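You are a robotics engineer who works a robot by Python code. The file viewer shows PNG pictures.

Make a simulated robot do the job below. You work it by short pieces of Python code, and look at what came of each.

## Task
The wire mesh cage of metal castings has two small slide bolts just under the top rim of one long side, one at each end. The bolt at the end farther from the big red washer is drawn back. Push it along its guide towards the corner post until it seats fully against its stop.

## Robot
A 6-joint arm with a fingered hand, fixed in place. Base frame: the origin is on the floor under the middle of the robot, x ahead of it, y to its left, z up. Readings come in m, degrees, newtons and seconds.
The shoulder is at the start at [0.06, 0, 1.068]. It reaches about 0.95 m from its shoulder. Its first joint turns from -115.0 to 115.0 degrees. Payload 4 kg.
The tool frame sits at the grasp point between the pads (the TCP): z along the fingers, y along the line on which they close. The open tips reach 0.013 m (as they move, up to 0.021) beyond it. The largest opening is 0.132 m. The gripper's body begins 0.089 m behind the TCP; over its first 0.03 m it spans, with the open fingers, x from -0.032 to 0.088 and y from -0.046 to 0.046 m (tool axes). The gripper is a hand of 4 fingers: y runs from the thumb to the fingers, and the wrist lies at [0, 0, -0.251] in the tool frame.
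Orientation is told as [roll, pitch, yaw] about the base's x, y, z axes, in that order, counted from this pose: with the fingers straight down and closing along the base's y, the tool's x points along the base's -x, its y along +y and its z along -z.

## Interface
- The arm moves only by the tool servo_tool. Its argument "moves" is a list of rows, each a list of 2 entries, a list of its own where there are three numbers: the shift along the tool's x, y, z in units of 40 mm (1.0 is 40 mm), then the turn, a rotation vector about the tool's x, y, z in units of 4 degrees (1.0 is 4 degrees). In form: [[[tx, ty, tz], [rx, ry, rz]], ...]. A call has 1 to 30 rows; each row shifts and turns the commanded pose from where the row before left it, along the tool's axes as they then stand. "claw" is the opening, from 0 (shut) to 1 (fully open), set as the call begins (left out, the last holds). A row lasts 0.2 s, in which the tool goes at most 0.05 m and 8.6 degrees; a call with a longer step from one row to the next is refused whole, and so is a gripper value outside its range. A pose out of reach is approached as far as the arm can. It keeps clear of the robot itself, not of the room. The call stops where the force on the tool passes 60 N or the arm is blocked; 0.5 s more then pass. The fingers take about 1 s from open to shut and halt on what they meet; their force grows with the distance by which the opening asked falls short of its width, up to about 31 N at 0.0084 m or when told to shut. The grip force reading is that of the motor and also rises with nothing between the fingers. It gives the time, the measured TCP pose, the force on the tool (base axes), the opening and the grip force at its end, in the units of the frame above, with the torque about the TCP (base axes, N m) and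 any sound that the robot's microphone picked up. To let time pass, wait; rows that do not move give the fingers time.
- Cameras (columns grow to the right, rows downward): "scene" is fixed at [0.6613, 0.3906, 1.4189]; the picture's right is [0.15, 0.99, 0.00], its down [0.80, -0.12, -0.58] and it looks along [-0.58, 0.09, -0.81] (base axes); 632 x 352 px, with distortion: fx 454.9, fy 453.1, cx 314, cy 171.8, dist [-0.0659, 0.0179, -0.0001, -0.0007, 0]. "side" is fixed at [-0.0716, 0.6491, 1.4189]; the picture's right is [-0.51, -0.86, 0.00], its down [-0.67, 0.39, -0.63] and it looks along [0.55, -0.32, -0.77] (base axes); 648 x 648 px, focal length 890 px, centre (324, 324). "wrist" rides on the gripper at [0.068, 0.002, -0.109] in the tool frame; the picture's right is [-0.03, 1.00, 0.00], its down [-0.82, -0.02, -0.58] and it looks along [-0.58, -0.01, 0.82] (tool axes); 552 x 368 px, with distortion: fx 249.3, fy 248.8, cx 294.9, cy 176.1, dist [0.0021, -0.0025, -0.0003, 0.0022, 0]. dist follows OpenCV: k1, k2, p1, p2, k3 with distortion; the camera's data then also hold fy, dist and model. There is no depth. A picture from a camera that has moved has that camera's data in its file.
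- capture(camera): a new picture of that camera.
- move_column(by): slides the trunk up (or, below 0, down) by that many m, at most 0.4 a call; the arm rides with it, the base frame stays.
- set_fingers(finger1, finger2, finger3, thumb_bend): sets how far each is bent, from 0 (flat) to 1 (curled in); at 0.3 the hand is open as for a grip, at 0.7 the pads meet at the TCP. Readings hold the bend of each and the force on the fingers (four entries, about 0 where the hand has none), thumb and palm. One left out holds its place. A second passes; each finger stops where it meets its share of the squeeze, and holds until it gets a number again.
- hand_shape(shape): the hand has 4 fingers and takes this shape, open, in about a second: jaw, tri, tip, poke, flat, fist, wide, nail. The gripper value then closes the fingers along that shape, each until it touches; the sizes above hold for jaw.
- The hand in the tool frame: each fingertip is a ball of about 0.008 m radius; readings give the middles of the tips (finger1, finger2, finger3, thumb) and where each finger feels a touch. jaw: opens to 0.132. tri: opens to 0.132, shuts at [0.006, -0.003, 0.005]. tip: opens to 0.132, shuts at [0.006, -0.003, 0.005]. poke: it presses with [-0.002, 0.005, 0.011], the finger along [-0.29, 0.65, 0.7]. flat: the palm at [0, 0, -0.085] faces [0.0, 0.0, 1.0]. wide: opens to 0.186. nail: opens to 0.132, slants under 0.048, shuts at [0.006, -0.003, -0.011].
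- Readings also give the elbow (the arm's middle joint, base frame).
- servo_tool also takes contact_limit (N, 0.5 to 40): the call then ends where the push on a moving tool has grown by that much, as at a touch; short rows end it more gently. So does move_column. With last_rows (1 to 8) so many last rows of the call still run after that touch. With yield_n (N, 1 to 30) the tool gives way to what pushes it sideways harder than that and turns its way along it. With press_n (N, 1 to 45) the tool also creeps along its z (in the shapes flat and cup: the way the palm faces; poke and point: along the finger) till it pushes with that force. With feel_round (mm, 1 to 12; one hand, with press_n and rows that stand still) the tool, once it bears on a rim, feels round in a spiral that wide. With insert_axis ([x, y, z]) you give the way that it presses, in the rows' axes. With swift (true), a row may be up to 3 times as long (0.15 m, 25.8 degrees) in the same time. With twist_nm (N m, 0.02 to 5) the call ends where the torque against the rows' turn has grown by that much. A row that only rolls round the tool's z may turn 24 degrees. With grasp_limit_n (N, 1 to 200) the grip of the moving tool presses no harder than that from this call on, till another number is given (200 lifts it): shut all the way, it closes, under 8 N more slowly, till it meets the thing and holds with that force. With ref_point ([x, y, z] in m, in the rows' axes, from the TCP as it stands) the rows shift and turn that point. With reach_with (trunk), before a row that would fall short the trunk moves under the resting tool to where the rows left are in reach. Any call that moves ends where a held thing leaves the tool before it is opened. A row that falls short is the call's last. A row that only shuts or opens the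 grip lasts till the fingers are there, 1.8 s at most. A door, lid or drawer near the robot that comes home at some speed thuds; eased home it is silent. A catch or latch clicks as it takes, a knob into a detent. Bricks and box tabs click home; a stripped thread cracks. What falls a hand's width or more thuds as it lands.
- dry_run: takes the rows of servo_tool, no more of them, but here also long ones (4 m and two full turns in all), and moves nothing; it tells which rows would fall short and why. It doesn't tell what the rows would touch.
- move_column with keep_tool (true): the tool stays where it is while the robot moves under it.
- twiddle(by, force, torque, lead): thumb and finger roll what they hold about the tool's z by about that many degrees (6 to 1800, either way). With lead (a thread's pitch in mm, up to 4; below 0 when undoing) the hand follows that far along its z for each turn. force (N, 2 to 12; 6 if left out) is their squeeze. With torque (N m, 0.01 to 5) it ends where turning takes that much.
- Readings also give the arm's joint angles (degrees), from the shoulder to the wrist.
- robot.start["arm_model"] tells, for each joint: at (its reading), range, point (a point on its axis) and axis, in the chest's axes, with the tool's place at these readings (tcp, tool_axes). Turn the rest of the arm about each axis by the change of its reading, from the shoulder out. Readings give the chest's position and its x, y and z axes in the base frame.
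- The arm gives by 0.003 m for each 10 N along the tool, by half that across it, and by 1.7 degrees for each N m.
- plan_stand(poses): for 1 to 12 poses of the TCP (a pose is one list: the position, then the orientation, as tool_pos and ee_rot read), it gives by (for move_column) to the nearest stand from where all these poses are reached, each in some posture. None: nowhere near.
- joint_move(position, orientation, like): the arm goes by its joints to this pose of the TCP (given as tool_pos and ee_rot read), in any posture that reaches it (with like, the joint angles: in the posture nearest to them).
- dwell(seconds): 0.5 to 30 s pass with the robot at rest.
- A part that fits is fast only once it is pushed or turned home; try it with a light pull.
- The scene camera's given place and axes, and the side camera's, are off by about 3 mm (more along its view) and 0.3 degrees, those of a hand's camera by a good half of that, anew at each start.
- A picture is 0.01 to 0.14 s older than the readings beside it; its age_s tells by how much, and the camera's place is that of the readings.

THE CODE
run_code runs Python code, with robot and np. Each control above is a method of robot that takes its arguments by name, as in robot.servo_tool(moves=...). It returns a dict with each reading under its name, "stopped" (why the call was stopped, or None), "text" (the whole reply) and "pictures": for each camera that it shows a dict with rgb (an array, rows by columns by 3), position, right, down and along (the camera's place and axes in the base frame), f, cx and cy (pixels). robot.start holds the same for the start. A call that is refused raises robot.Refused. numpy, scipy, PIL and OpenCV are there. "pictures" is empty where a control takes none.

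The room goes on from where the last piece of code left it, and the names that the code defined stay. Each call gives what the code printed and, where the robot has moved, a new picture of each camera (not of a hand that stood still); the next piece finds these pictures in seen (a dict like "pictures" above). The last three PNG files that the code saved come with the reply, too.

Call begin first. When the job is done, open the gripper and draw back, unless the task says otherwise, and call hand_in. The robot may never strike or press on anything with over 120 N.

Request:
begin()

```text
The code runs in /workdir/runs/start0.
time: 0.0
tool_pos: [0.1654, 0.4724, 0.9023]
ee_rot: [0.0, 0.1, -0.1]
wrist_force: [0.2, -0.3, -1.3]
ft_torque: [0.01, -0.02, 0.02]
width: 0.1318
gripper_force: 0.0
shape: jaw
bend: [0.3, 0.3, 0.3, 0.3]
finger forces: [0.1, 0.0, 0.0, 0.0, 0.1, 0.0]
fingertips: [[0.0184, 0.0745, 0.0055], [-0.0177, 0.0742, 0.0051], [-0.0176, -0.0738, 0.0057], [0.018, -0.0735, 0.005]]
joint angles: [-77.6, 36.4, 0.0, 103.4, 0.0, 40.2, -12.4]
elbow: [0.1147, 0.2558, 1.3603]
trunk travel left (down, up): [-0.775, 0.215]
chest position: [0.0003, 0.0002, 1.068]
chest axes: [[1.0, -0.0002, 0.0], [0.0002, 1.0, 0.0], [0.0, 0.0, 1.0]]
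at 0 s; pictures: scene, wrist, side
```

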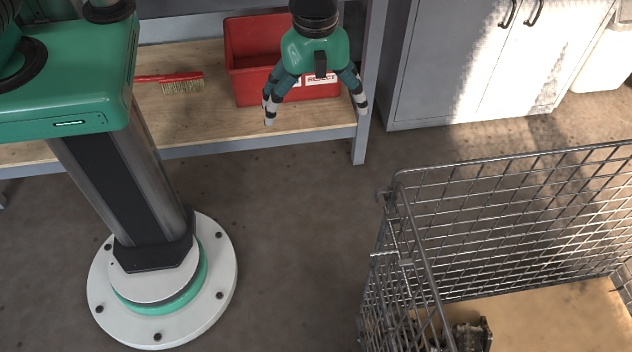

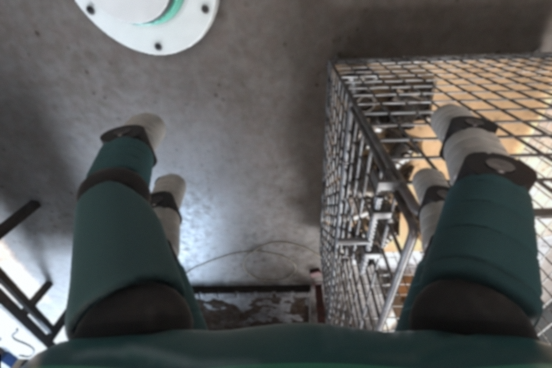

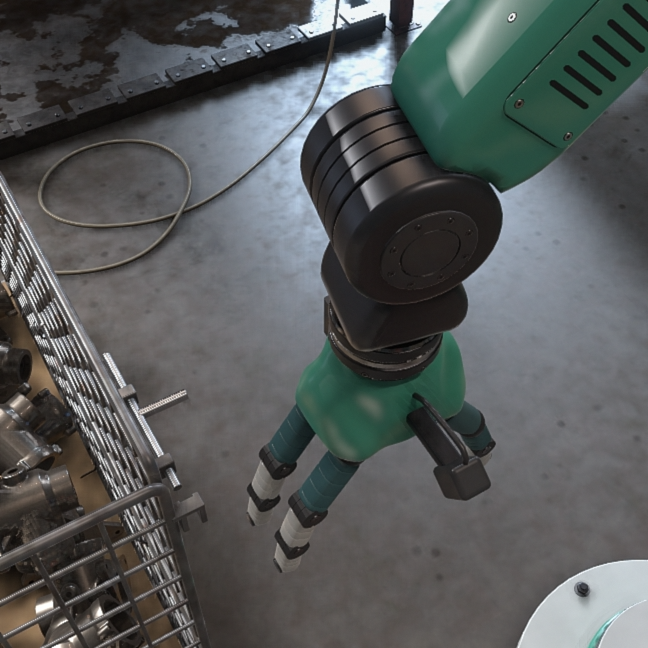

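```python
import numpy as np, cv2
from PIL import Image
print(robot.start.keys())
P0=robot.start['pictures']
for k,v in P0.items():
    print(k,{a:(b if a!='rgb' else b.shape) for a,b in v.items()})
print(robot.start['arm_model'])
def crop(p,box,s,name):
    im=Image.fromarray(p['rgb']).crop(box)
    im=im.resize((int(im.width*s),int(im.height*s)),Image.BICUBIC); im.save(name)
crop(P0['side'],(60,320,260,560),5,'a.png')
crop(P0['scene'],(330,140,490,352),5,'b.png')
crop(P0['wrist'],(290,30,552,368),3.5,'c.png')
```

```text
dict_keys(['stopped', 'text', 'time', 'tool_pos', 'ee_rot', 'wrist_force', 'ft_torque', 'width', 'gripper_force', 'shape', 'bend', 'finger forces', 'fingertips', 'joint angles', 'elbow', 'trunk travel left (down, up)', 'chest position', 'chest axes', 'pictures', 'arm_model'])
scene {'position': array([0.6613, 0.3906, 1.4189]), 'right': array([0.1535, 0.9882, 0.    ]), 'down': array([ 0.8032, -0.1248, -0.5825]), 'along': array([-0.5756,  0.0894, -0.8128]), 'f': 454.9, 'cx': 314.0, 'cy': 171.8, 'fy': 453.1, 'dist': array([-0.0659,  0.0179, -0.0001, -0.0007,  0.    ]), 'model': 'radial', 'age_s': 0.058, 'rgb': (352, 632, 3)}
wrist {'position': array([0.0962, 0.4754, 1.0109]), 'right': array([ 2.630e-02,  9.997e-01, -5.000e-04]), 'down': array([ 0.8157, -0.0211,  0.578 ]), 'along': array([ 0.5778, -0.0155, -0.816 ]), 'f': 249.3, 'cx': 294.9, 'cy': 176.1, 'fy': 248.8, 'dist': array([ 0.0021, -0.0025, -0.0003,  0.0022,  0.    ]), 'model': 'radial', 'age_s': 0.028, 'rgb': (368, 552, 3)}
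side {'position': array([-0.0716,  0.6491,  1.4189]), 'right': array([-0.5063, -0.8624,  0.    ]), 'down': array([-0.6668,  0.3915, -0.6341]), 'along': array([ 0.5469, -0.321 , -0.7732]), 'f': 890.2, 'cx': 324.0, 'cy': 324.0, 'age_s': 0.101, 'rgb': (648, 648, 3)}
{'at': [-77.56, 36.42, 0.0, 103.4, 0.0, 40.19, -12.43], 'range': [[-112.0, 112.0], [-18.0, 155.0], [0.0, 0.0], [2.0, 147.0], [-164.0, 164.0], [-115.0, 115.0], [-172.0, 172.0]], 'point': [[0.06, 0.0, -0.1], [0.06, 0.0, 0.0], [0.075, 0.0678, 0.0941], [0.1163, 0.2553, 0.2916], [0.1358, 0.3436, 0.2423], [0.1642, 0.4722, 0.0863], [0.1642, 0.4722, 0.0163]], 'axis': [[0.0, 0.0, -1.0], [-0.9765, 0.2154, 0.0], [0.0, 0.0, 0.0], [-0.9765, 0.2154, 0.0], [0.139, 0.6301, -0.764], [-0.9765, 0.2154, 0.0], [0.0, -0.0001, -1.0]], 'slides': [False, False, False, False, False, False, False], 'tcp': [0.1642, 0.4722, -0.165], 'tool_axes': [[-1.0, 0.0002, 0.0], [0.0002, 1.0, -0.0001], [0.0, -0.0001, -1.0]]}
at 0 s; pictures: a.png, b.png, c.png
```

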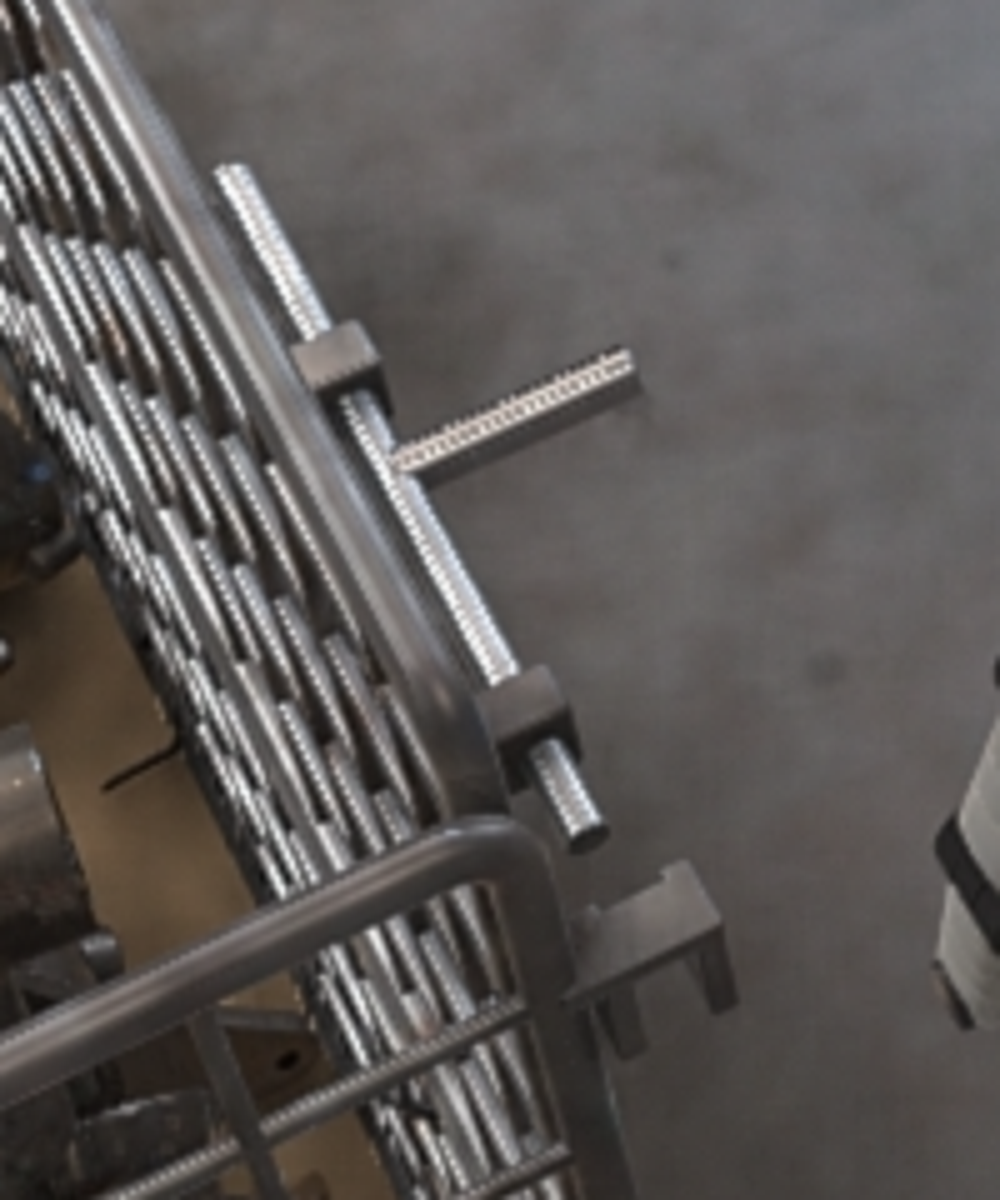

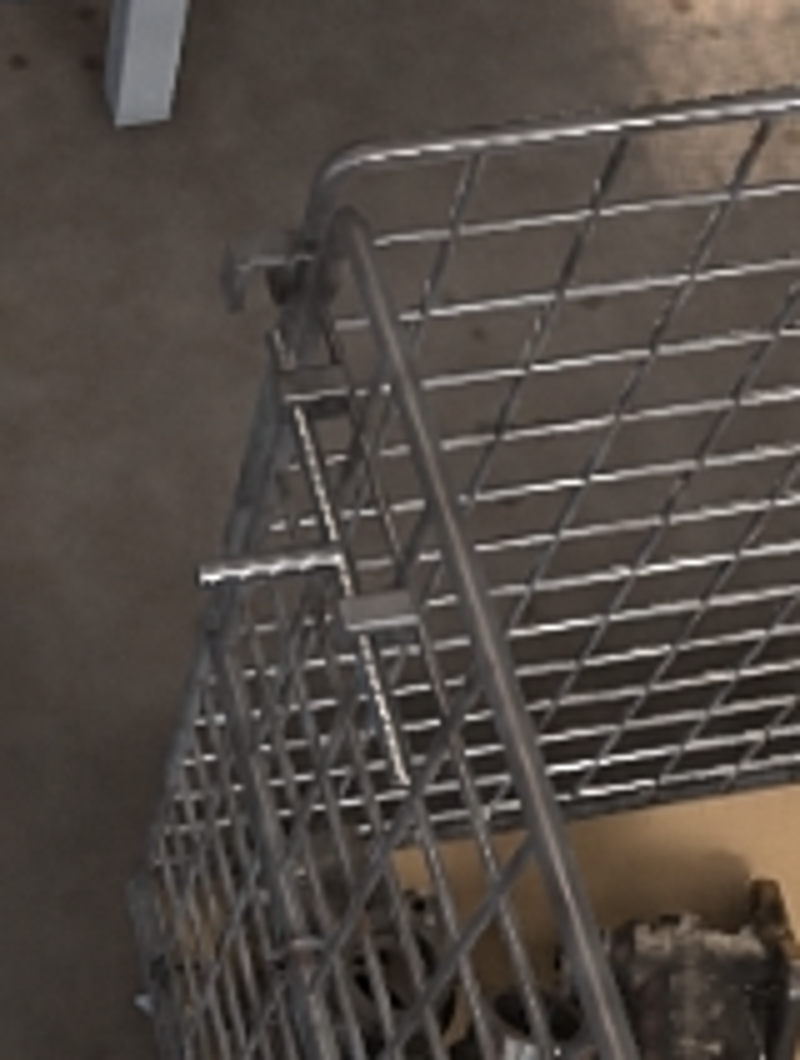

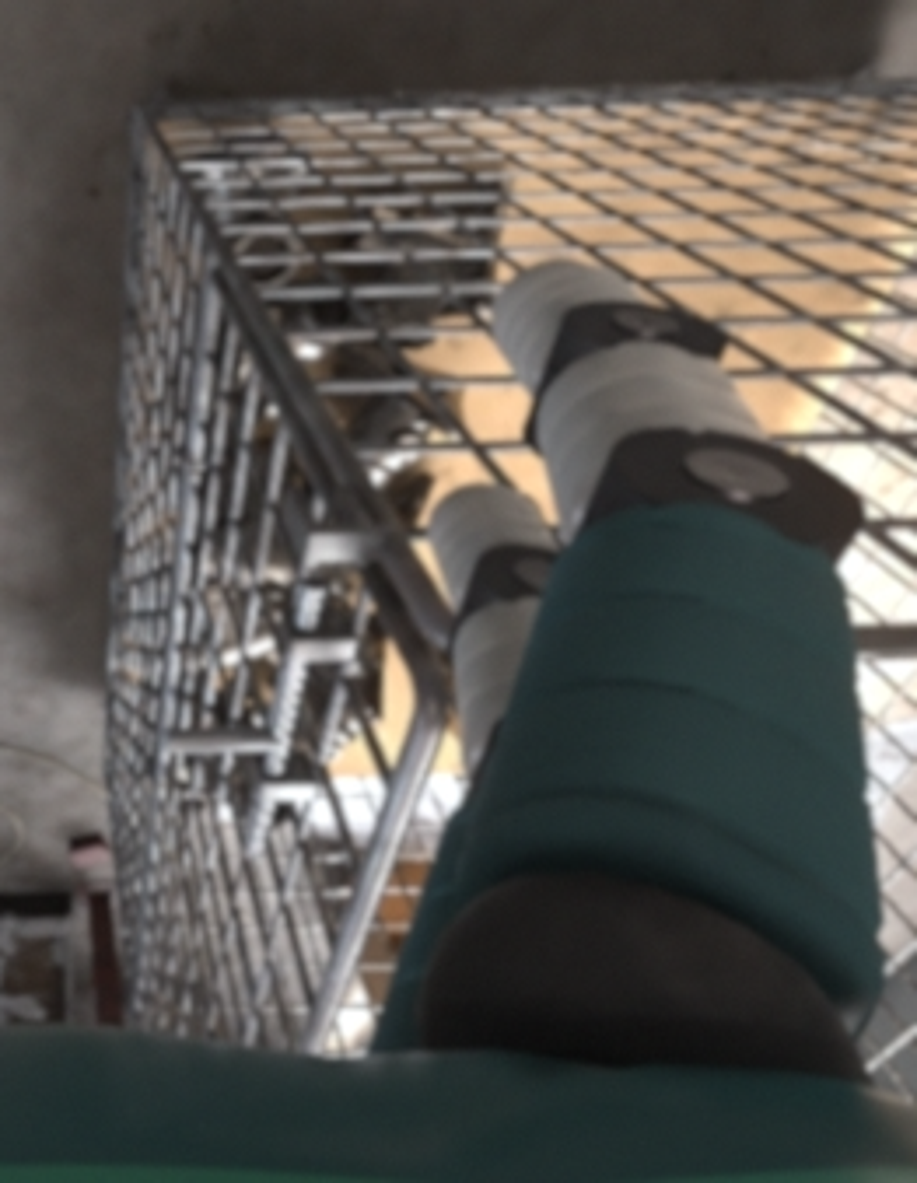

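```python
from scipy.spatial.transform import Rotation as Rot
def KD(p):
    K=np.array([[p['f'],0,p['cx']],[0,p.get('fy',p['f']),p['cy']],[0,0,1.]])
    return K,np.array(p.get('dist',np.zeros(5)),float)
def ray(p,uv):
    K,D=KD(p)
    n=cv2.undistortPoints(np.array([[uv]],float),K,D)[0,0]
    d=n[0]*p['right']+n[1]*p['down']+p['along']
    return np.array(p['position']),d/np.linalg.norm(d)
def proj(p,X):
    X=np.atleast_2d(X)-p['position']
    c=np.stack([X@p['right'],X@p['down'],X@p['along']],1)
    K,D=KD(p)
    return cv2.projectPoints(c,np.zeros(3),np.zeros(3),K,D)[0][:,0]
def tri(*obs):
    A=np.zeros((3,3));b=np.zeros(3);rs=[ray(p,uv) for p,uv in obs]
    for o,d in rs:
        M=np.eye(3)-np.outer(d,d);A+=M;b+=M@o
    X=np.linalg.solve(A,b)
    return X,[round(float(np.linalg.norm(np.cross(X-o,d)))*1000,1) for o,d in rs]
np.set_printoptions(precision=4,suppress=True)
sd=lambda u,v:(P0['side'],(60+u/5-.5,320+v/5-.5))
sc=lambda u,v:(P0['scene'],(330+u/5-.5,140+v/5-.5))
wr=lambda u,v:(P0['wrist'],(290+u/3.5-.5,30+v/3.5-.5))
for n,o in dict(hend=(sd(632,372),sc(200,577),wr(165,745)),hroot=(sd(395,470),sc(343,560),wr(280,742)),tip=(sd(587,835),sc(275,333),wr(310,592)),tail=(sd(230,170),sc(405,785),wr(250,860)),
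   g1=(sd(525,700),sc(300,385)),g2=(sd(340,355),sc(362,610)),keep=(sd(700,895),sc(232,255))).items():
    print(n,tri(*o[:2]),tri(*o))
```

```text
hend (array([0.3758, 0.5243, 0.775 ]), [2.6, 2.6]) (array([0.3761, 0.525 , 0.7772]), [2.1, 3.6, 2.1])
hroot (array([0.3773, 0.5688, 0.7758]), [2.1, 2.1]) (array([0.377 , 0.5701, 0.777 ]), [0.9, 3.5, 2.7])
tip (array([0.2946, 0.5687, 0.777 ]), [3.4, 3.4]) (array([0.295 , 0.5693, 0.779 ]), [2.8, 4.3, 1.9])
tail (array([0.4515, 0.5687, 0.7773]), [2.8, 2.8]) (array([0.4516, 0.5688, 0.7798]), [2.8, 3.5, 1.8])
g1 (array([0.3188, 0.5689, 0.7842]), [2.3, 2.3]) (array([0.3188, 0.5689, 0.7842]), [2.3, 2.3])
g2 (array([0.3983, 0.5684, 0.7842]), [2.5, 2.5]) (array([0.3983, 0.5684, 0.7842]), [2.5, 2.5])
keep (array([0.2694, 0.5589, 0.7883]), [3.5, 3.5]) (array([0.2694, 0.5589, 0.7883]), [3.5, 3.5])
at 0 s; pictures: none, as the robot has not moved
```

```python
R0=np.diag([-1.,1,-1])
def Rm(e): return Rot.from_euler('xyz',e,degrees=True).as_matrix()@R0
last=robot.start
def rows_to(p0,Ra,p1,Rb,step=0.02,astep=4,n=None):
    p0=np.array(p0,float);p1=np.array(p1,float)
    rv=Rot.from_matrix(Ra.T@Rb).as_rotvec()
    if n is None: n=int(max(1,np.ceil(np.linalg.norm(p1-p0)/step),np.ceil(np.degrees(np.linalg.norm(rv))/astep)))
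    rows=[];R=Ra.copy()
    for i in range(n):
        t=R.T@((p1-p0)/n)/0.04
        rows.append([t.tolist(),(np.degrees(rv)/n/4).tolist()])
        R=R@Rot.from_rotvec(rv/n).as_matrix()
    return rows
def show(r):
    print({k:r.get(k) for k in ['time','stopped','tool_pos','ee_rot','wrist_force','ft_torque','finger forces','joint angles','elbow']})
def go(p,e,step=0.02,astep=4,dry=False,**kw):
    global last
    rows=rows_to(last['tool_pos'],Rm(last['ee_rot']),p,Rm(e),step,astep)
    if dry:
        print(robot.dry_run(moves=rows[:30])['text']);return
    for i in range(0,len(rows),30):
        last=robot.servo_tool(moves=rows[i:i+30],**kw)
        if last['stopped']: break
    show(last);return last
go([0.42,0.44,1.0],[0,-25,0],dry=True)
print(robot.plan_stand(poses=[[[0.42,0.44,1.0],[0,-25,0]]]) if False else '')
```

```text
every row is in reach
fingertips at the last pose, as now bent (base frame): [[0.405, 0.514, 0.989], [0.437, 0.514, 1.004], [0.437, 0.366, 1.004], [0.405, 0.366, 0.989]]
at 0 s; pictures: scene, wrist, side
```

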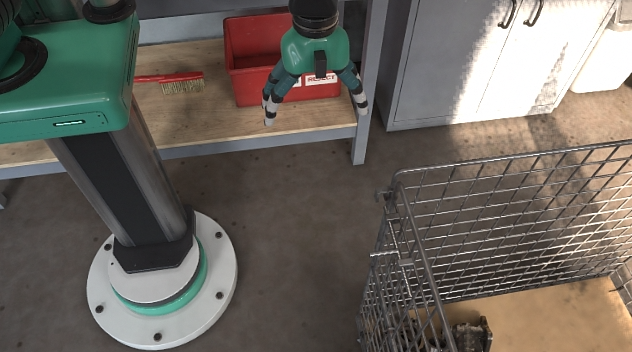

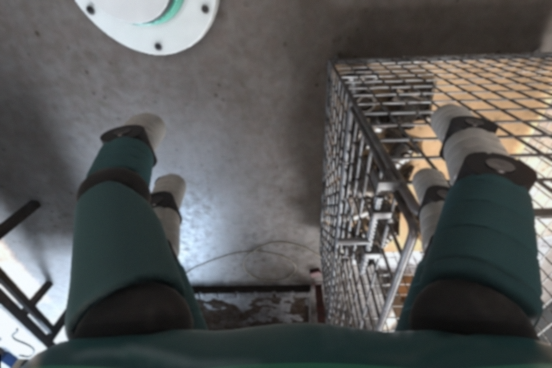

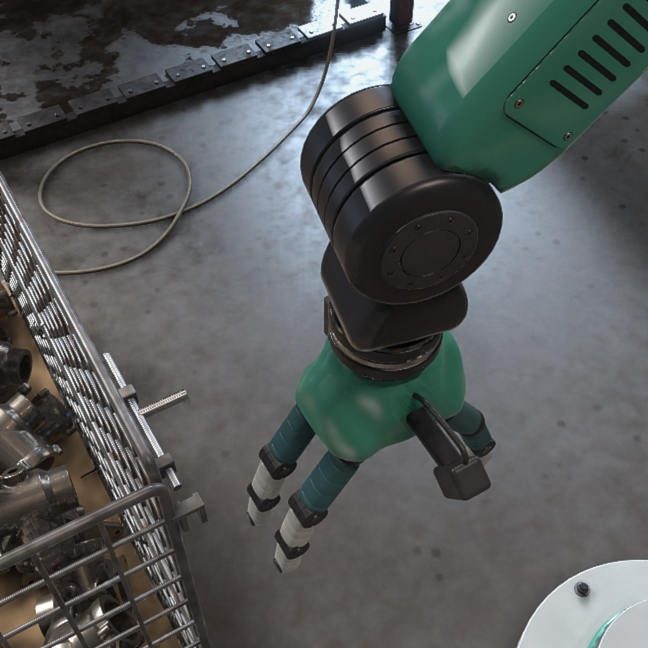

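```python
go([0.25,0.44,0.97],[0,-10,0])
go([0.55,0.44,0.97],[0,-30,10])
p=robot.capture(camera='wrist')['pictures']['wrist']
Image.fromarray(p['rgb'][::-1,::-1]).resize((1380,920),Image.BICUBIC).save('a.png')
W1=p
```

```text
{'time': 1.8, 'stopped': None, 'tool_pos': [0.2488, 0.4371, 0.9723], 'ee_rot': [0.0, -10.1, 0.1], 'wrist_force': [-0.2, 0.5, 0.0], 'ft_torque': [-0.01, 0.0, 0.02], 'finger forces': [0.0, 0.0, 0.1, 0.0, 0.0, 0.0], 'joint angles': [-71.7, 27.7, 0.0, 104.9, -13.5, 45.0, -9.0], 'elbow': [0.1265, 0.2019, 1.3964]}
{'time': 5.5, 'stopped': None, 'tool_pos': [0.5506, 0.4411, 0.9688], 'ee_rot': [-0.1, -29.7, 9.9], 'wrist_force': [-0.5, 0.3, -0.1], 'ft_torque': [-0.04, 0.0, 0.01], 'finger forces': [0.1, 0.0, 0.1, 0.1, 0.0, 0.0], 'joint angles': [-48.8, 42.8, 0.0, 82.5, -32.6, 35.4, -27.5], 'elbow': [0.2549, 0.2217, 1.3292]}
at 6 s; pictures: scene, wrist, side, a.png
```

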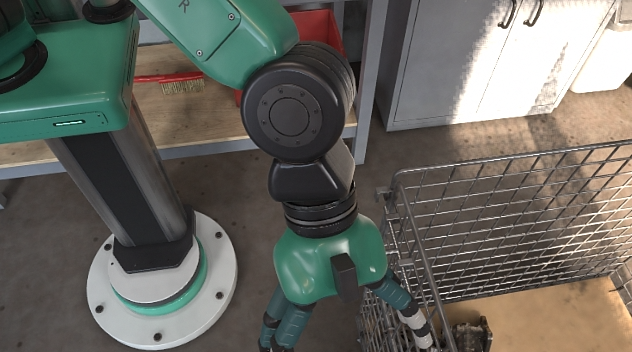

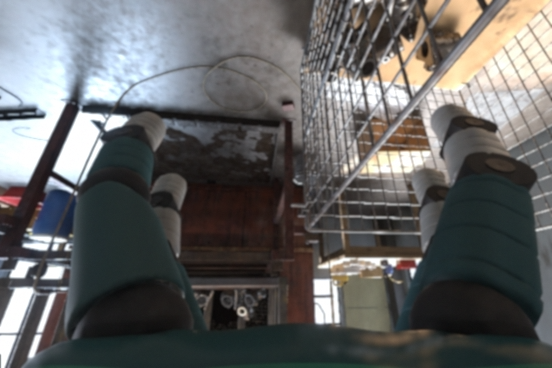

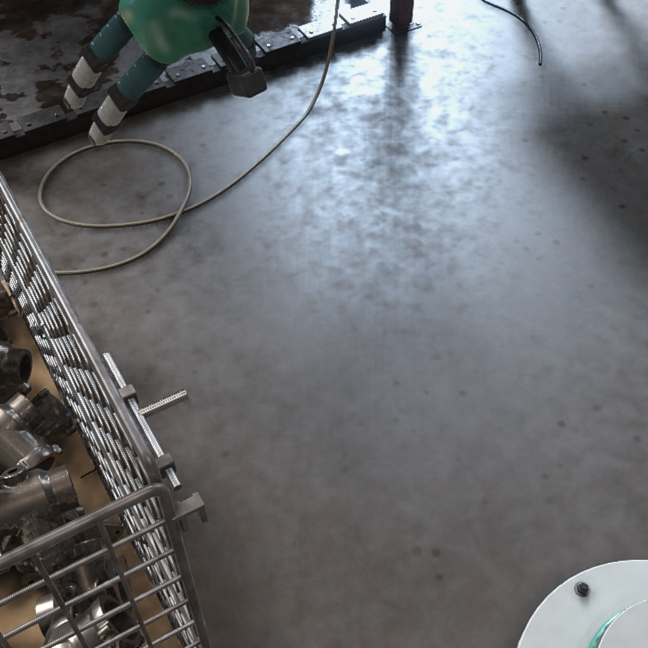

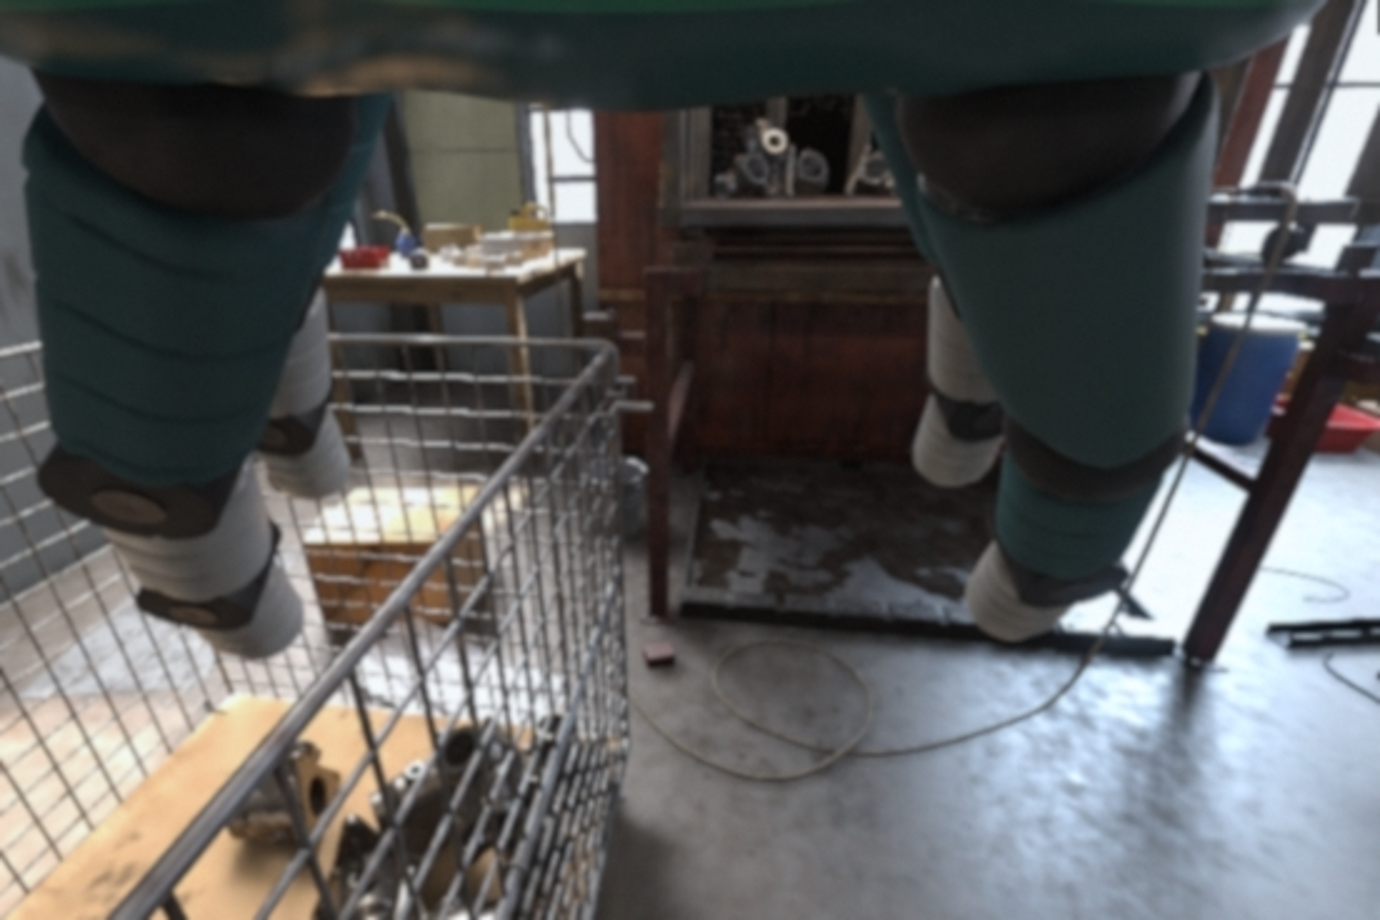

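```python
go([0.35,0.45,0.93],[0,0,90],dry=True)
go([0.35,0.45,0.93],[0,0,90],astep=6)
go([0.35,0.49,0.84],[0,0,90],contact_limit=8)
def cap(c): return robot.capture(camera=c)['pictures'][c]
W2=cap('wrist');S2=cap('side');C2=cap('scene')
crop(W2,(150,60,450,260),4.5,'a.png')
```

```text
every row is in reach
fingertips at the last pose, as now bent (base frame): [[0.276, 0.433, 0.924], [0.276, 0.469, 0.924], [0.424, 0.469, 0.924], [0.424, 0.433, 0.924]]
{'time': 8.9, 'stopped': None, 'tool_pos': [0.3496, 0.4509, 0.9287], 'ee_rot': [-0.2, -0.1, 90.1], 'wrist_force': [-1.3, -0.2, -0.2], 'ft_torque': [-0.01, -0.04, -0.02], 'finger forces': [0.1, 0.0, 0.0, 0.1, 0.0, 0.1], 'joint angles': [-57.3, 40.2, 0.0, 89.2, -0.2, 50.6, -122.6], 'elbow': [0.2105, 0.2366, 1.3455]}
{'time': 13.2, 'stopped': None, 'tool_pos': [0.3512, 0.4913, 0.8388], 'ee_rot': [-0.1, -0.1, 90.0], 'wrist_force': [-0.5, 0.7, -0.2], 'ft_torque': [0.0, 0.0, 0.01], 'finger forces': [0.0, 0.1, 0.0, 0.1, 0.0, 0.0], 'joint angles': [-59.4, 52.4, 0.0, 82.2, -0.1, 45.3, -120.4], 'elbow': [0.2306, 0.2838, 1.2759]}
at 13 s; pictures: scene, wrist, side, a.png
```

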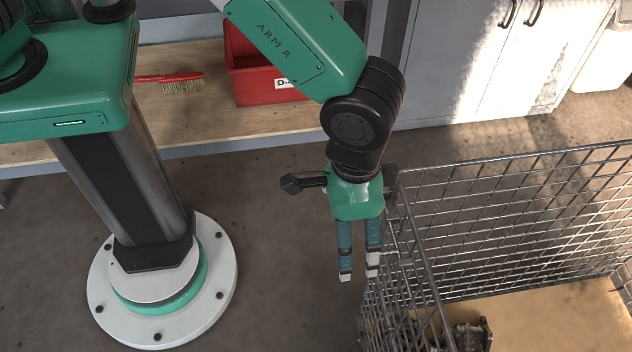

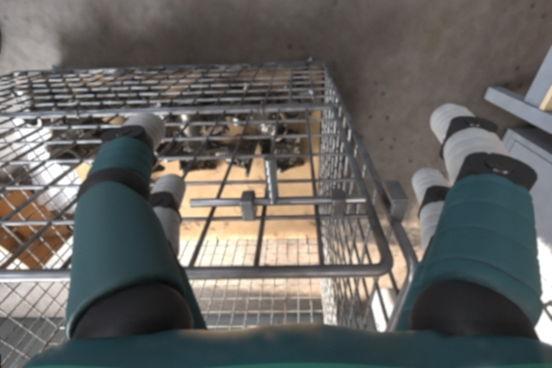

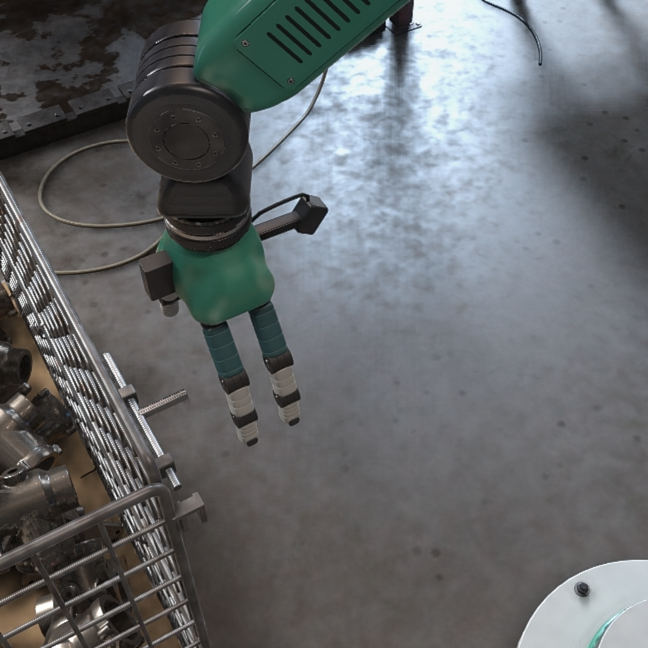

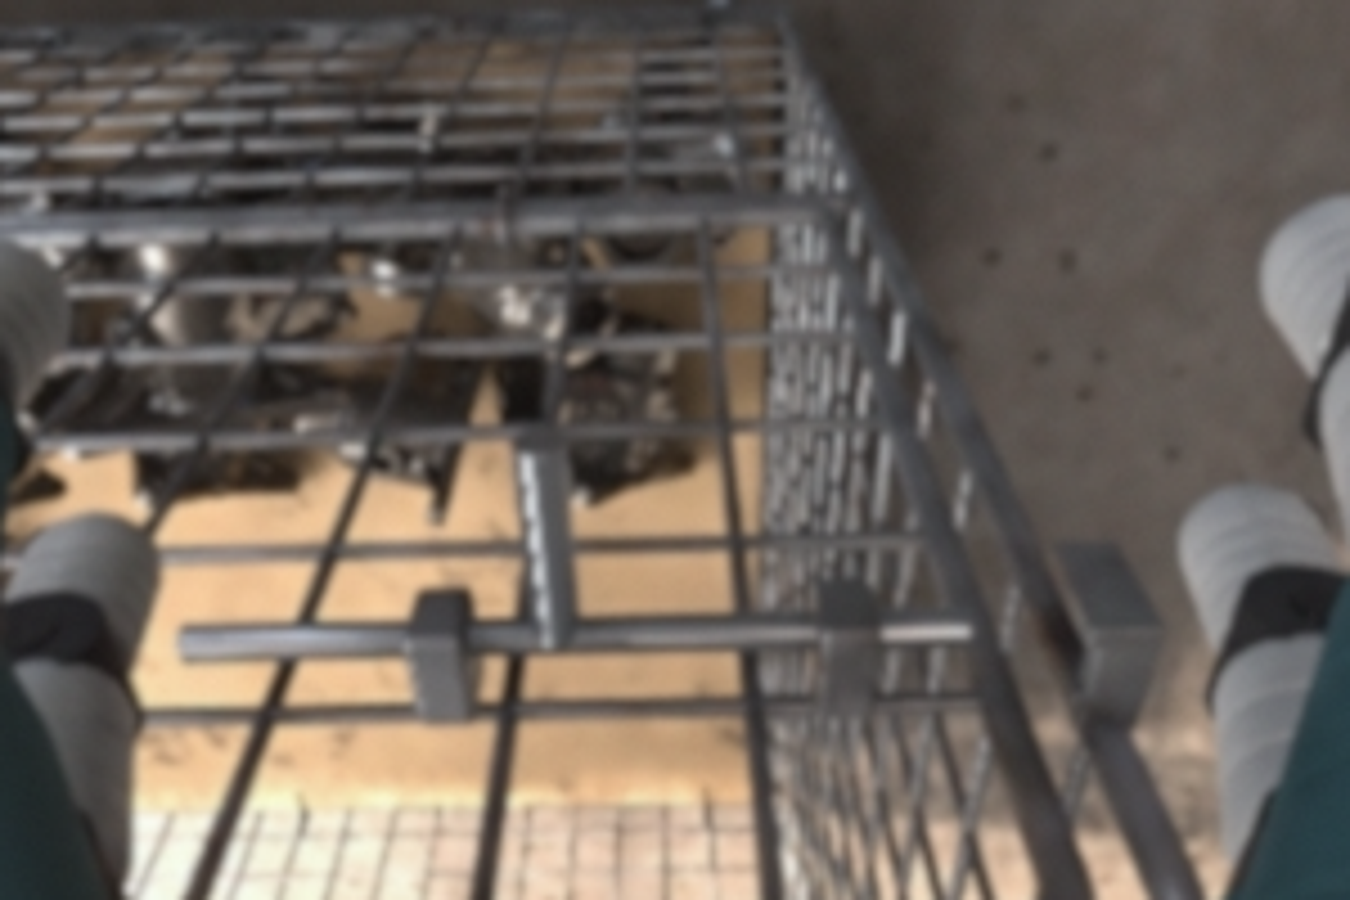

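```python
w2=lambda u,v:(W2,(150+u/4.5-.5,60+v/4.5-.5))
for n,o in dict(hend=(sd(632,372),sc(200,577),wr(165,745),w2(541,440)),hroot=(sd(395,470),sc(343,560),wr(280,742),w2(553,634)),tip=(sd(587,835),sc(275,333),wr(310,592),w2(972,630)),tail=(sd(230,170),sc(405,785),wr(250,860),w2(182,642))).items():
    print(n,tri(*o),tri(o[0],o[3]))
def onplane(p,uv,ax,val):
    o,d=ray(p,uv);return o+d*(val-o[ax])/d[ax]
for n,uv in dict(tail=(182,642),g2a=(412,640),g2b=(472,640),ha=(532,620),hb=(575,620),g1a=(820,630),g1b=(878,630),tip=(972,630),keep=(1085,630),keep2=(1158,630)).items():
    print(n,onplane(*w2(*uv),1,0.569))
print('rim',tri((W2,(384,268)),(P0['side'],(60+455/5,320+760/5)),sc(345,215)))
last=robot.hand_shape(shape='tip');print(last['text'])
last=robot.servo_tool(moves=[[[0,0,0],[0,0,0]]]*5,claw=0.25);print(last['text'])
```

```text
hend (array([0.3746, 0.5252, 0.778 ]), [2.0, 4.2, 2.1, 2.5]) (array([0.3732, 0.5267, 0.7782]), [1.3, 1.3])
hroot (array([0.3757, 0.5703, 0.7779]), [1.2, 4.1, 2.2, 2.2]) (array([0.3744, 0.5708, 0.7795]), [1.1, 1.1])
tip (array([0.2935, 0.5691, 0.7806]), [3.1, 4.7, 1.6, 2.5]) (array([0.2921, 0.5713, 0.7811]), [1.7, 1.7])
tail (array([0.4503, 0.5691, 0.78  ]), [2.5, 3.9, 2.2, 2.5]) (array([0.4498, 0.5713, 0.7789]), [1.3, 1.3])
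tail [0.4474 0.569  0.7806]
g2a [0.4012 0.569  0.7814]
g2b [0.3893 0.569  0.7818]
ha [0.3779 0.569  0.7761]
hb [0.3692 0.569  0.7763]
g1a [0.3208 0.569  0.781 ]
g1b [0.3095 0.569  0.7813]
tip [0.2914 0.569  0.7819]
keep [0.2698 0.569  0.7826]
keep2 [0.2559 0.569  0.7831]
rim (array([0.2863, 0.5875, 0.8336]), [3.7, 3.1, 5.1])
time: 14.1
tool_pos: [0.3511, 0.4913, 0.8388]
ee_rot: [-0.1, -0.1, 90.0]
wrist_force: [0.1, -0.5, 0.8]
ft_torque: [0.02, 0.01, 0.02]
width: 0.1318
gripper_force: 0.0
shape: tip
bend: [0.3, 0.3, 0.3, 0.3]
finger forces: [0.1, 0.0, 0.0, 0.0, 0.0, 0.1]
fingertips: [[0.0184, 0.0745, 0.0055], [-0.0177, 0.0742, 0.0051], [-0.0176, -0.0738, 0.0057], [0.018, -0.0735, 0.005]]
joint angles: [-59.4, 52.4, 0.0, 82.3, -0.1, 45.2, -120.4]
elbow: [0.2306, 0.2838, 1.2759]
trunk travel left (down, up): [-0.775, 0.215]
chest position: [0.0003, 0.0002, 1.068]
chest axes: [[1.0, 0.0, 0.0], [0.0, 1.0, 0.0], [0.0, 0.0, 1.0]]
time: 16.9
tool_pos: [0.3511, 0.4913, 0.8388]
ee_rot: [-0.1, -0.1, 90.0]
wrist_force: [-0.4, 1.2, 0.2]
mean force: [0.03, -0.21, -0.05]
ft_torque: [0.0, 0.0, 0.01]
width: 0.0332
gripper_force: 0.0
shape: tip
bend: [0.6, 0.6, 0.6, 0.6]
finger forces: [0.0, 0.0, 0.0, 0.0, 0.1, 0.0]
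fingertips: [[0.0179, 0.0242, 0.0044], [-0.018, 0.0237, 0.0045], [-0.0183, -0.0238, 0.0056], [0.0177, -0.0257, 0.0048]]
joint angles: [-59.4, 52.4, 0.0, 82.3, -0.1, 45.2, -120.4]
elbow: [0.2306, 0.2838, 1.2759]
joints allow a turn about the tool's z of: [290.0, -50.0]
trunk travel left (down, up): [-0.775, 0.215]
chest position: [0.0003, 0.0002, 1.068]
chest axes: [[1.0, 0.0, 0.0], [0.0, 1.0, 0.0], [0.0, 0.0, 1.0]]
at 17 s; pictures: scene, wrist, side
```

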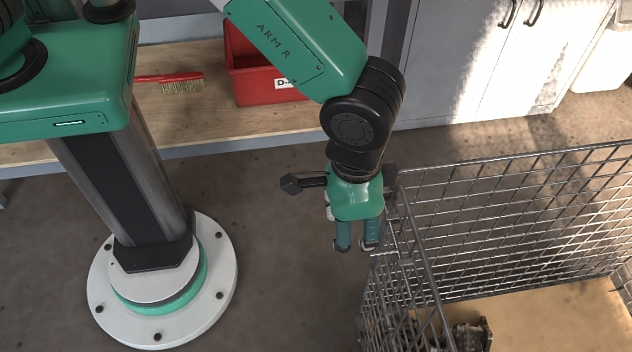

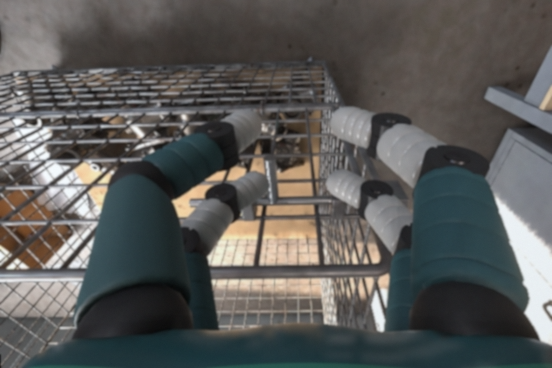

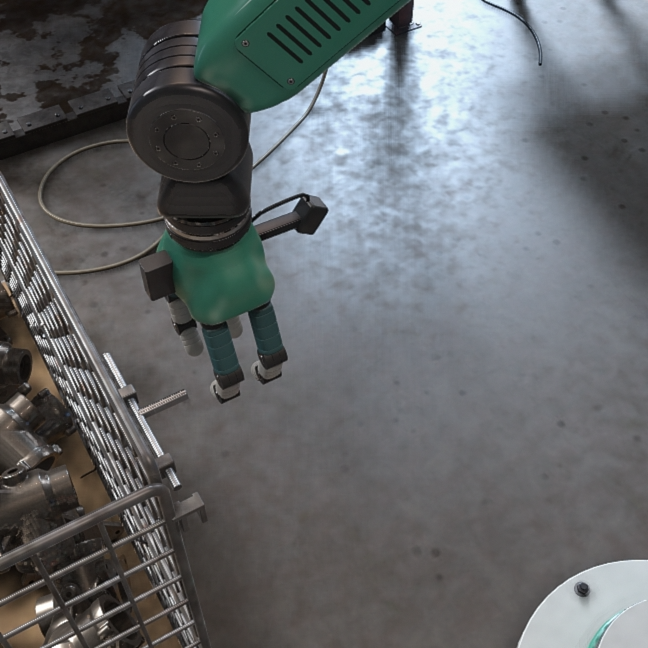

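```python
last=robot.hand_shape(shape='poke');print(last['text'])
S=cap('side');crop(S,(100,200,360,480),4,'a.png')
C=cap('scene');crop(C,(270,140,430,310),5,'b.png')
```

```text
time: 18.5
tool_pos: [0.3511, 0.4913, 0.8388]
ee_rot: [-0.1, -0.1, 90.0]
wrist_force: [-0.6, -0.6, -0.2]
ft_torque: [-0.02, 0.0, -0.02]
width: 0.0001
gripper_force: 0.0
shape: poke
bend: [0.81, 0.81, 0.81, 0.32]
finger forces: [0.0, 0.0, 0.1, 0.0, 0.1, 0.1]
fingertips: [[0.0179, 0.0095, -0.0325], [-0.0186, 0.0091, -0.0295], [-0.0177, -0.0081, -0.0298], [0.0012, 0.0022, 0.0061]]
joint angles: [-59.4, 52.4, 0.0, 82.3, -0.1, 45.2, -120.4]
elbow: [0.2306, 0.2838, 1.2759]
trunk travel left (down, up): [-0.775, 0.215]
chest position: [0.0003, 0.0002, 1.068]
chest axes: [[1.0, 0.0, 0.0], [0.0, 1.0, 0.0], [0.0, 0.0, 1.0]]
at 19 s; pictures: scene, wrist, side, a.png, b.png
```

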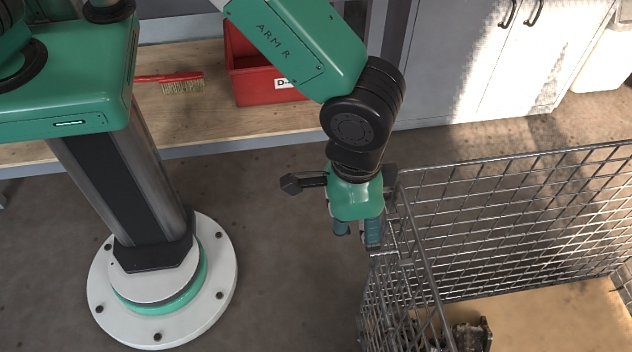

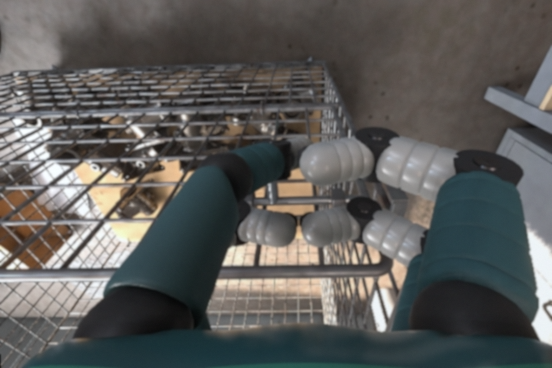

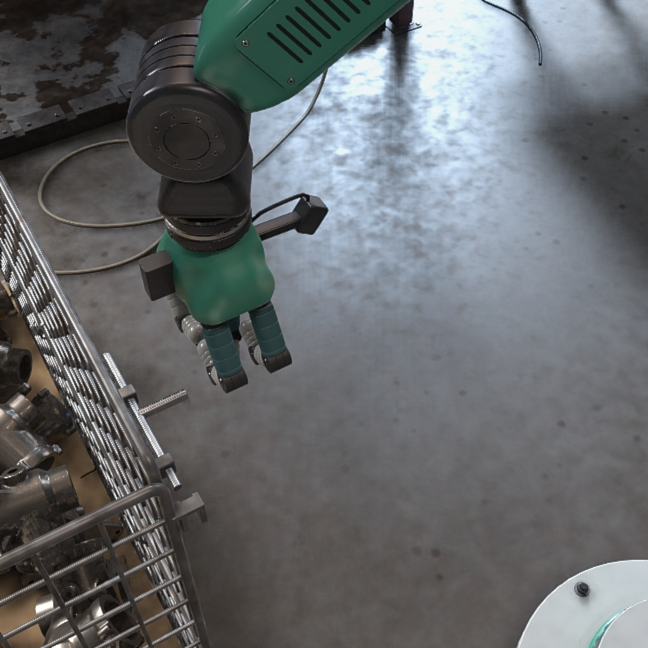

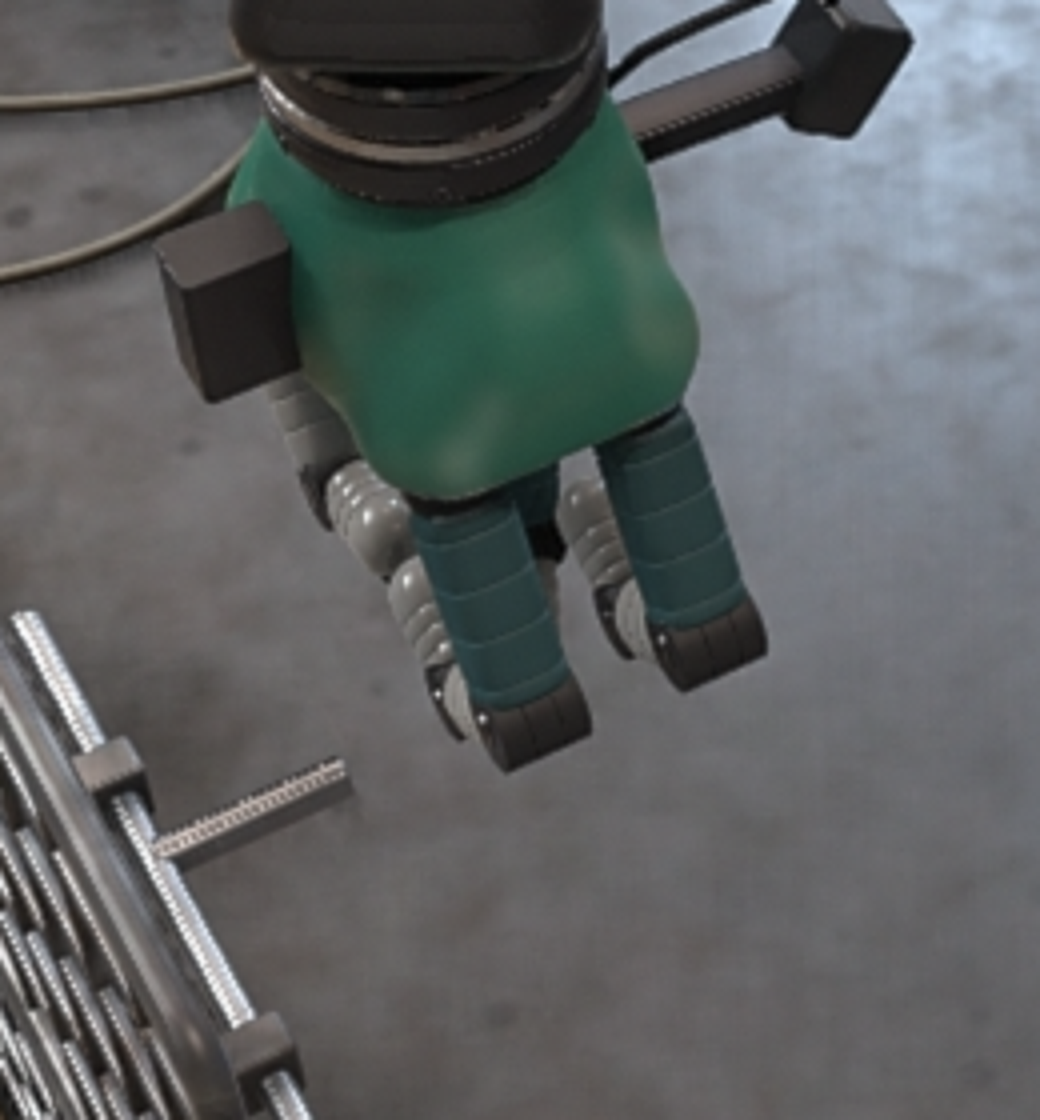

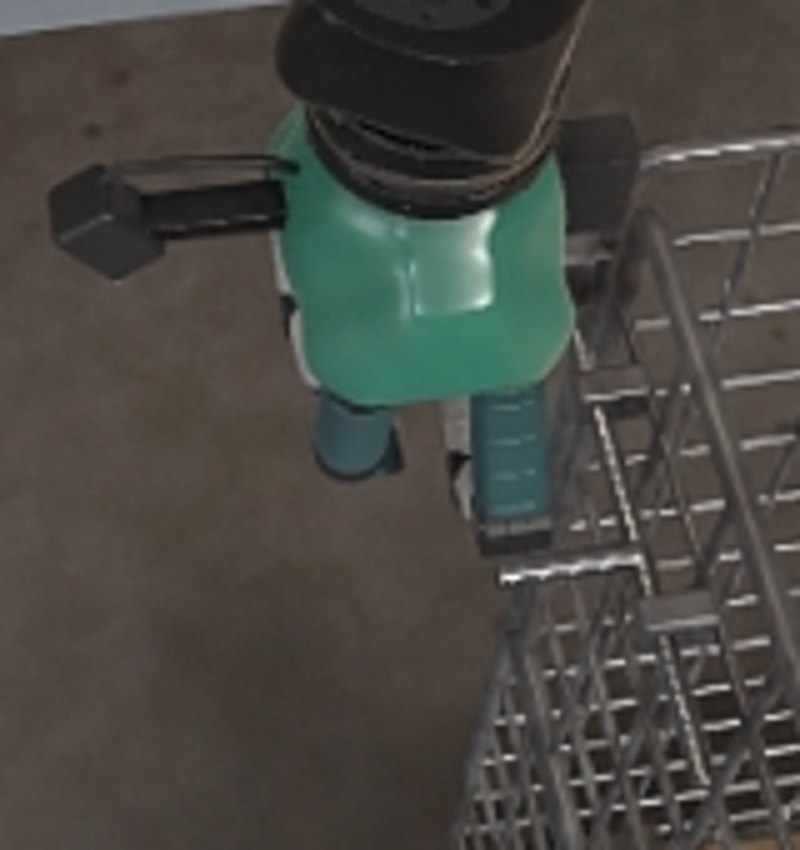

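```python
last=robot.hand_shape(shape='jaw')
last=robot.servo_tool(moves=[[[0,0,0],[0,0,0]]]*3,claw=1.0)
print(last['fingertips'])
Rp=Rot.from_euler('x',15,degrees=True).as_matrix()@Rot.from_euler('z',98,degrees=True).as_matrix()@R0
ep=Rot.from_matrix(Rp@R0.T).as_euler('xyz',degrees=True);print(ep)
f3=np.array(last['fingertips'][2])
def tcp_for(tip): return np.array(tip)-Rp@f3
def tips(r): return np.array(r['tool_pos'])+np.array(r['fingertips'])@Rm(r['ee_rot']).T
t=tcp_for([0.402,0.542,0.770]);print(t, t+np.array(last['fingertips'])@Rp.T)
go(tcp_for([0.402,0.530,0.81]),ep,dry=True)
go(tcp_for([0.402,0.530,0.81]),ep,step=0.01,astep=3,contact_limit=6)
print(tips(last))
W3=cap('wrist');S3=cap('side');C3=cap('scene')
print(proj(S3,tips(last)),proj(C3,tips(last)),proj(W3,tips(last)))
crop(S3,(60,280,320,560),4,'a.png');crop(C3,(300,160,460,330),5,'b.png');crop(W3,(100,60,400,260),4.5,'c.png')
```

```text
[[0.0182, 0.0742, 0.0042], [-0.0186, 0.0752, 0.0052], [-0.0182, -0.0737, 0.005], [0.0181, -0.0733, 0.0062]]
[ -2.1356 -14.8506  98.2784]
[0.3316 0.5134 0.7675] [[0.2606 0.4871 0.7561]
 [0.2545 0.5224 0.7645]
 [0.402  0.542  0.77  ]
 [0.4067 0.5075 0.7595]]
every row is in reach
fingertips at the last pose, as now bent (base frame): [[0.26, 0.474, 0.797], [0.255, 0.509, 0.806], [0.401, 0.529, 0.811], [0.406, 0.494, 0.801]]
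{'time': 22.3, 'stopped': None, 'tool_pos': [0.3303, 0.5002, 0.8076], 'ee_rot': [-2.3, -14.7, 98.1], 'wrist_force': [-0.6, 0.0, 0.6], 'ft_torque': [0.03, 0.01, -0.01], 'finger forces': [0.1, 0.0, 0.1, 0.0, 0.1, 0.0], 'joint angles': [-58.3, 50.4, 0.0, 98.2, 22.9, 20.0, -150.4], 'elbow': [0.2314, 0.2772, 1.2879]}
[[0.2593 0.4742 0.796 ]
 [0.2533 0.5095 0.8044]
 [0.4009 0.5285 0.8102]
 [0.4054 0.494  0.7999]]
[[303.3727 455.0734]
 [267.7086 475.0658]
 [167.1838 351.5043]
 [202.4358 339.5175]] [[326.7297 189.7308]
 [347.4956 181.1645]
 [380.415  259.8065]
 [357.2186 269.0604]] [[449.6734 120.7766]
 [428.8126 181.0747]
 [168.6813 185.9901]
 [147.2648 126.6977]]
at 22 s; pictures: scene, wrist, side, a.png, b.png, c.png
```

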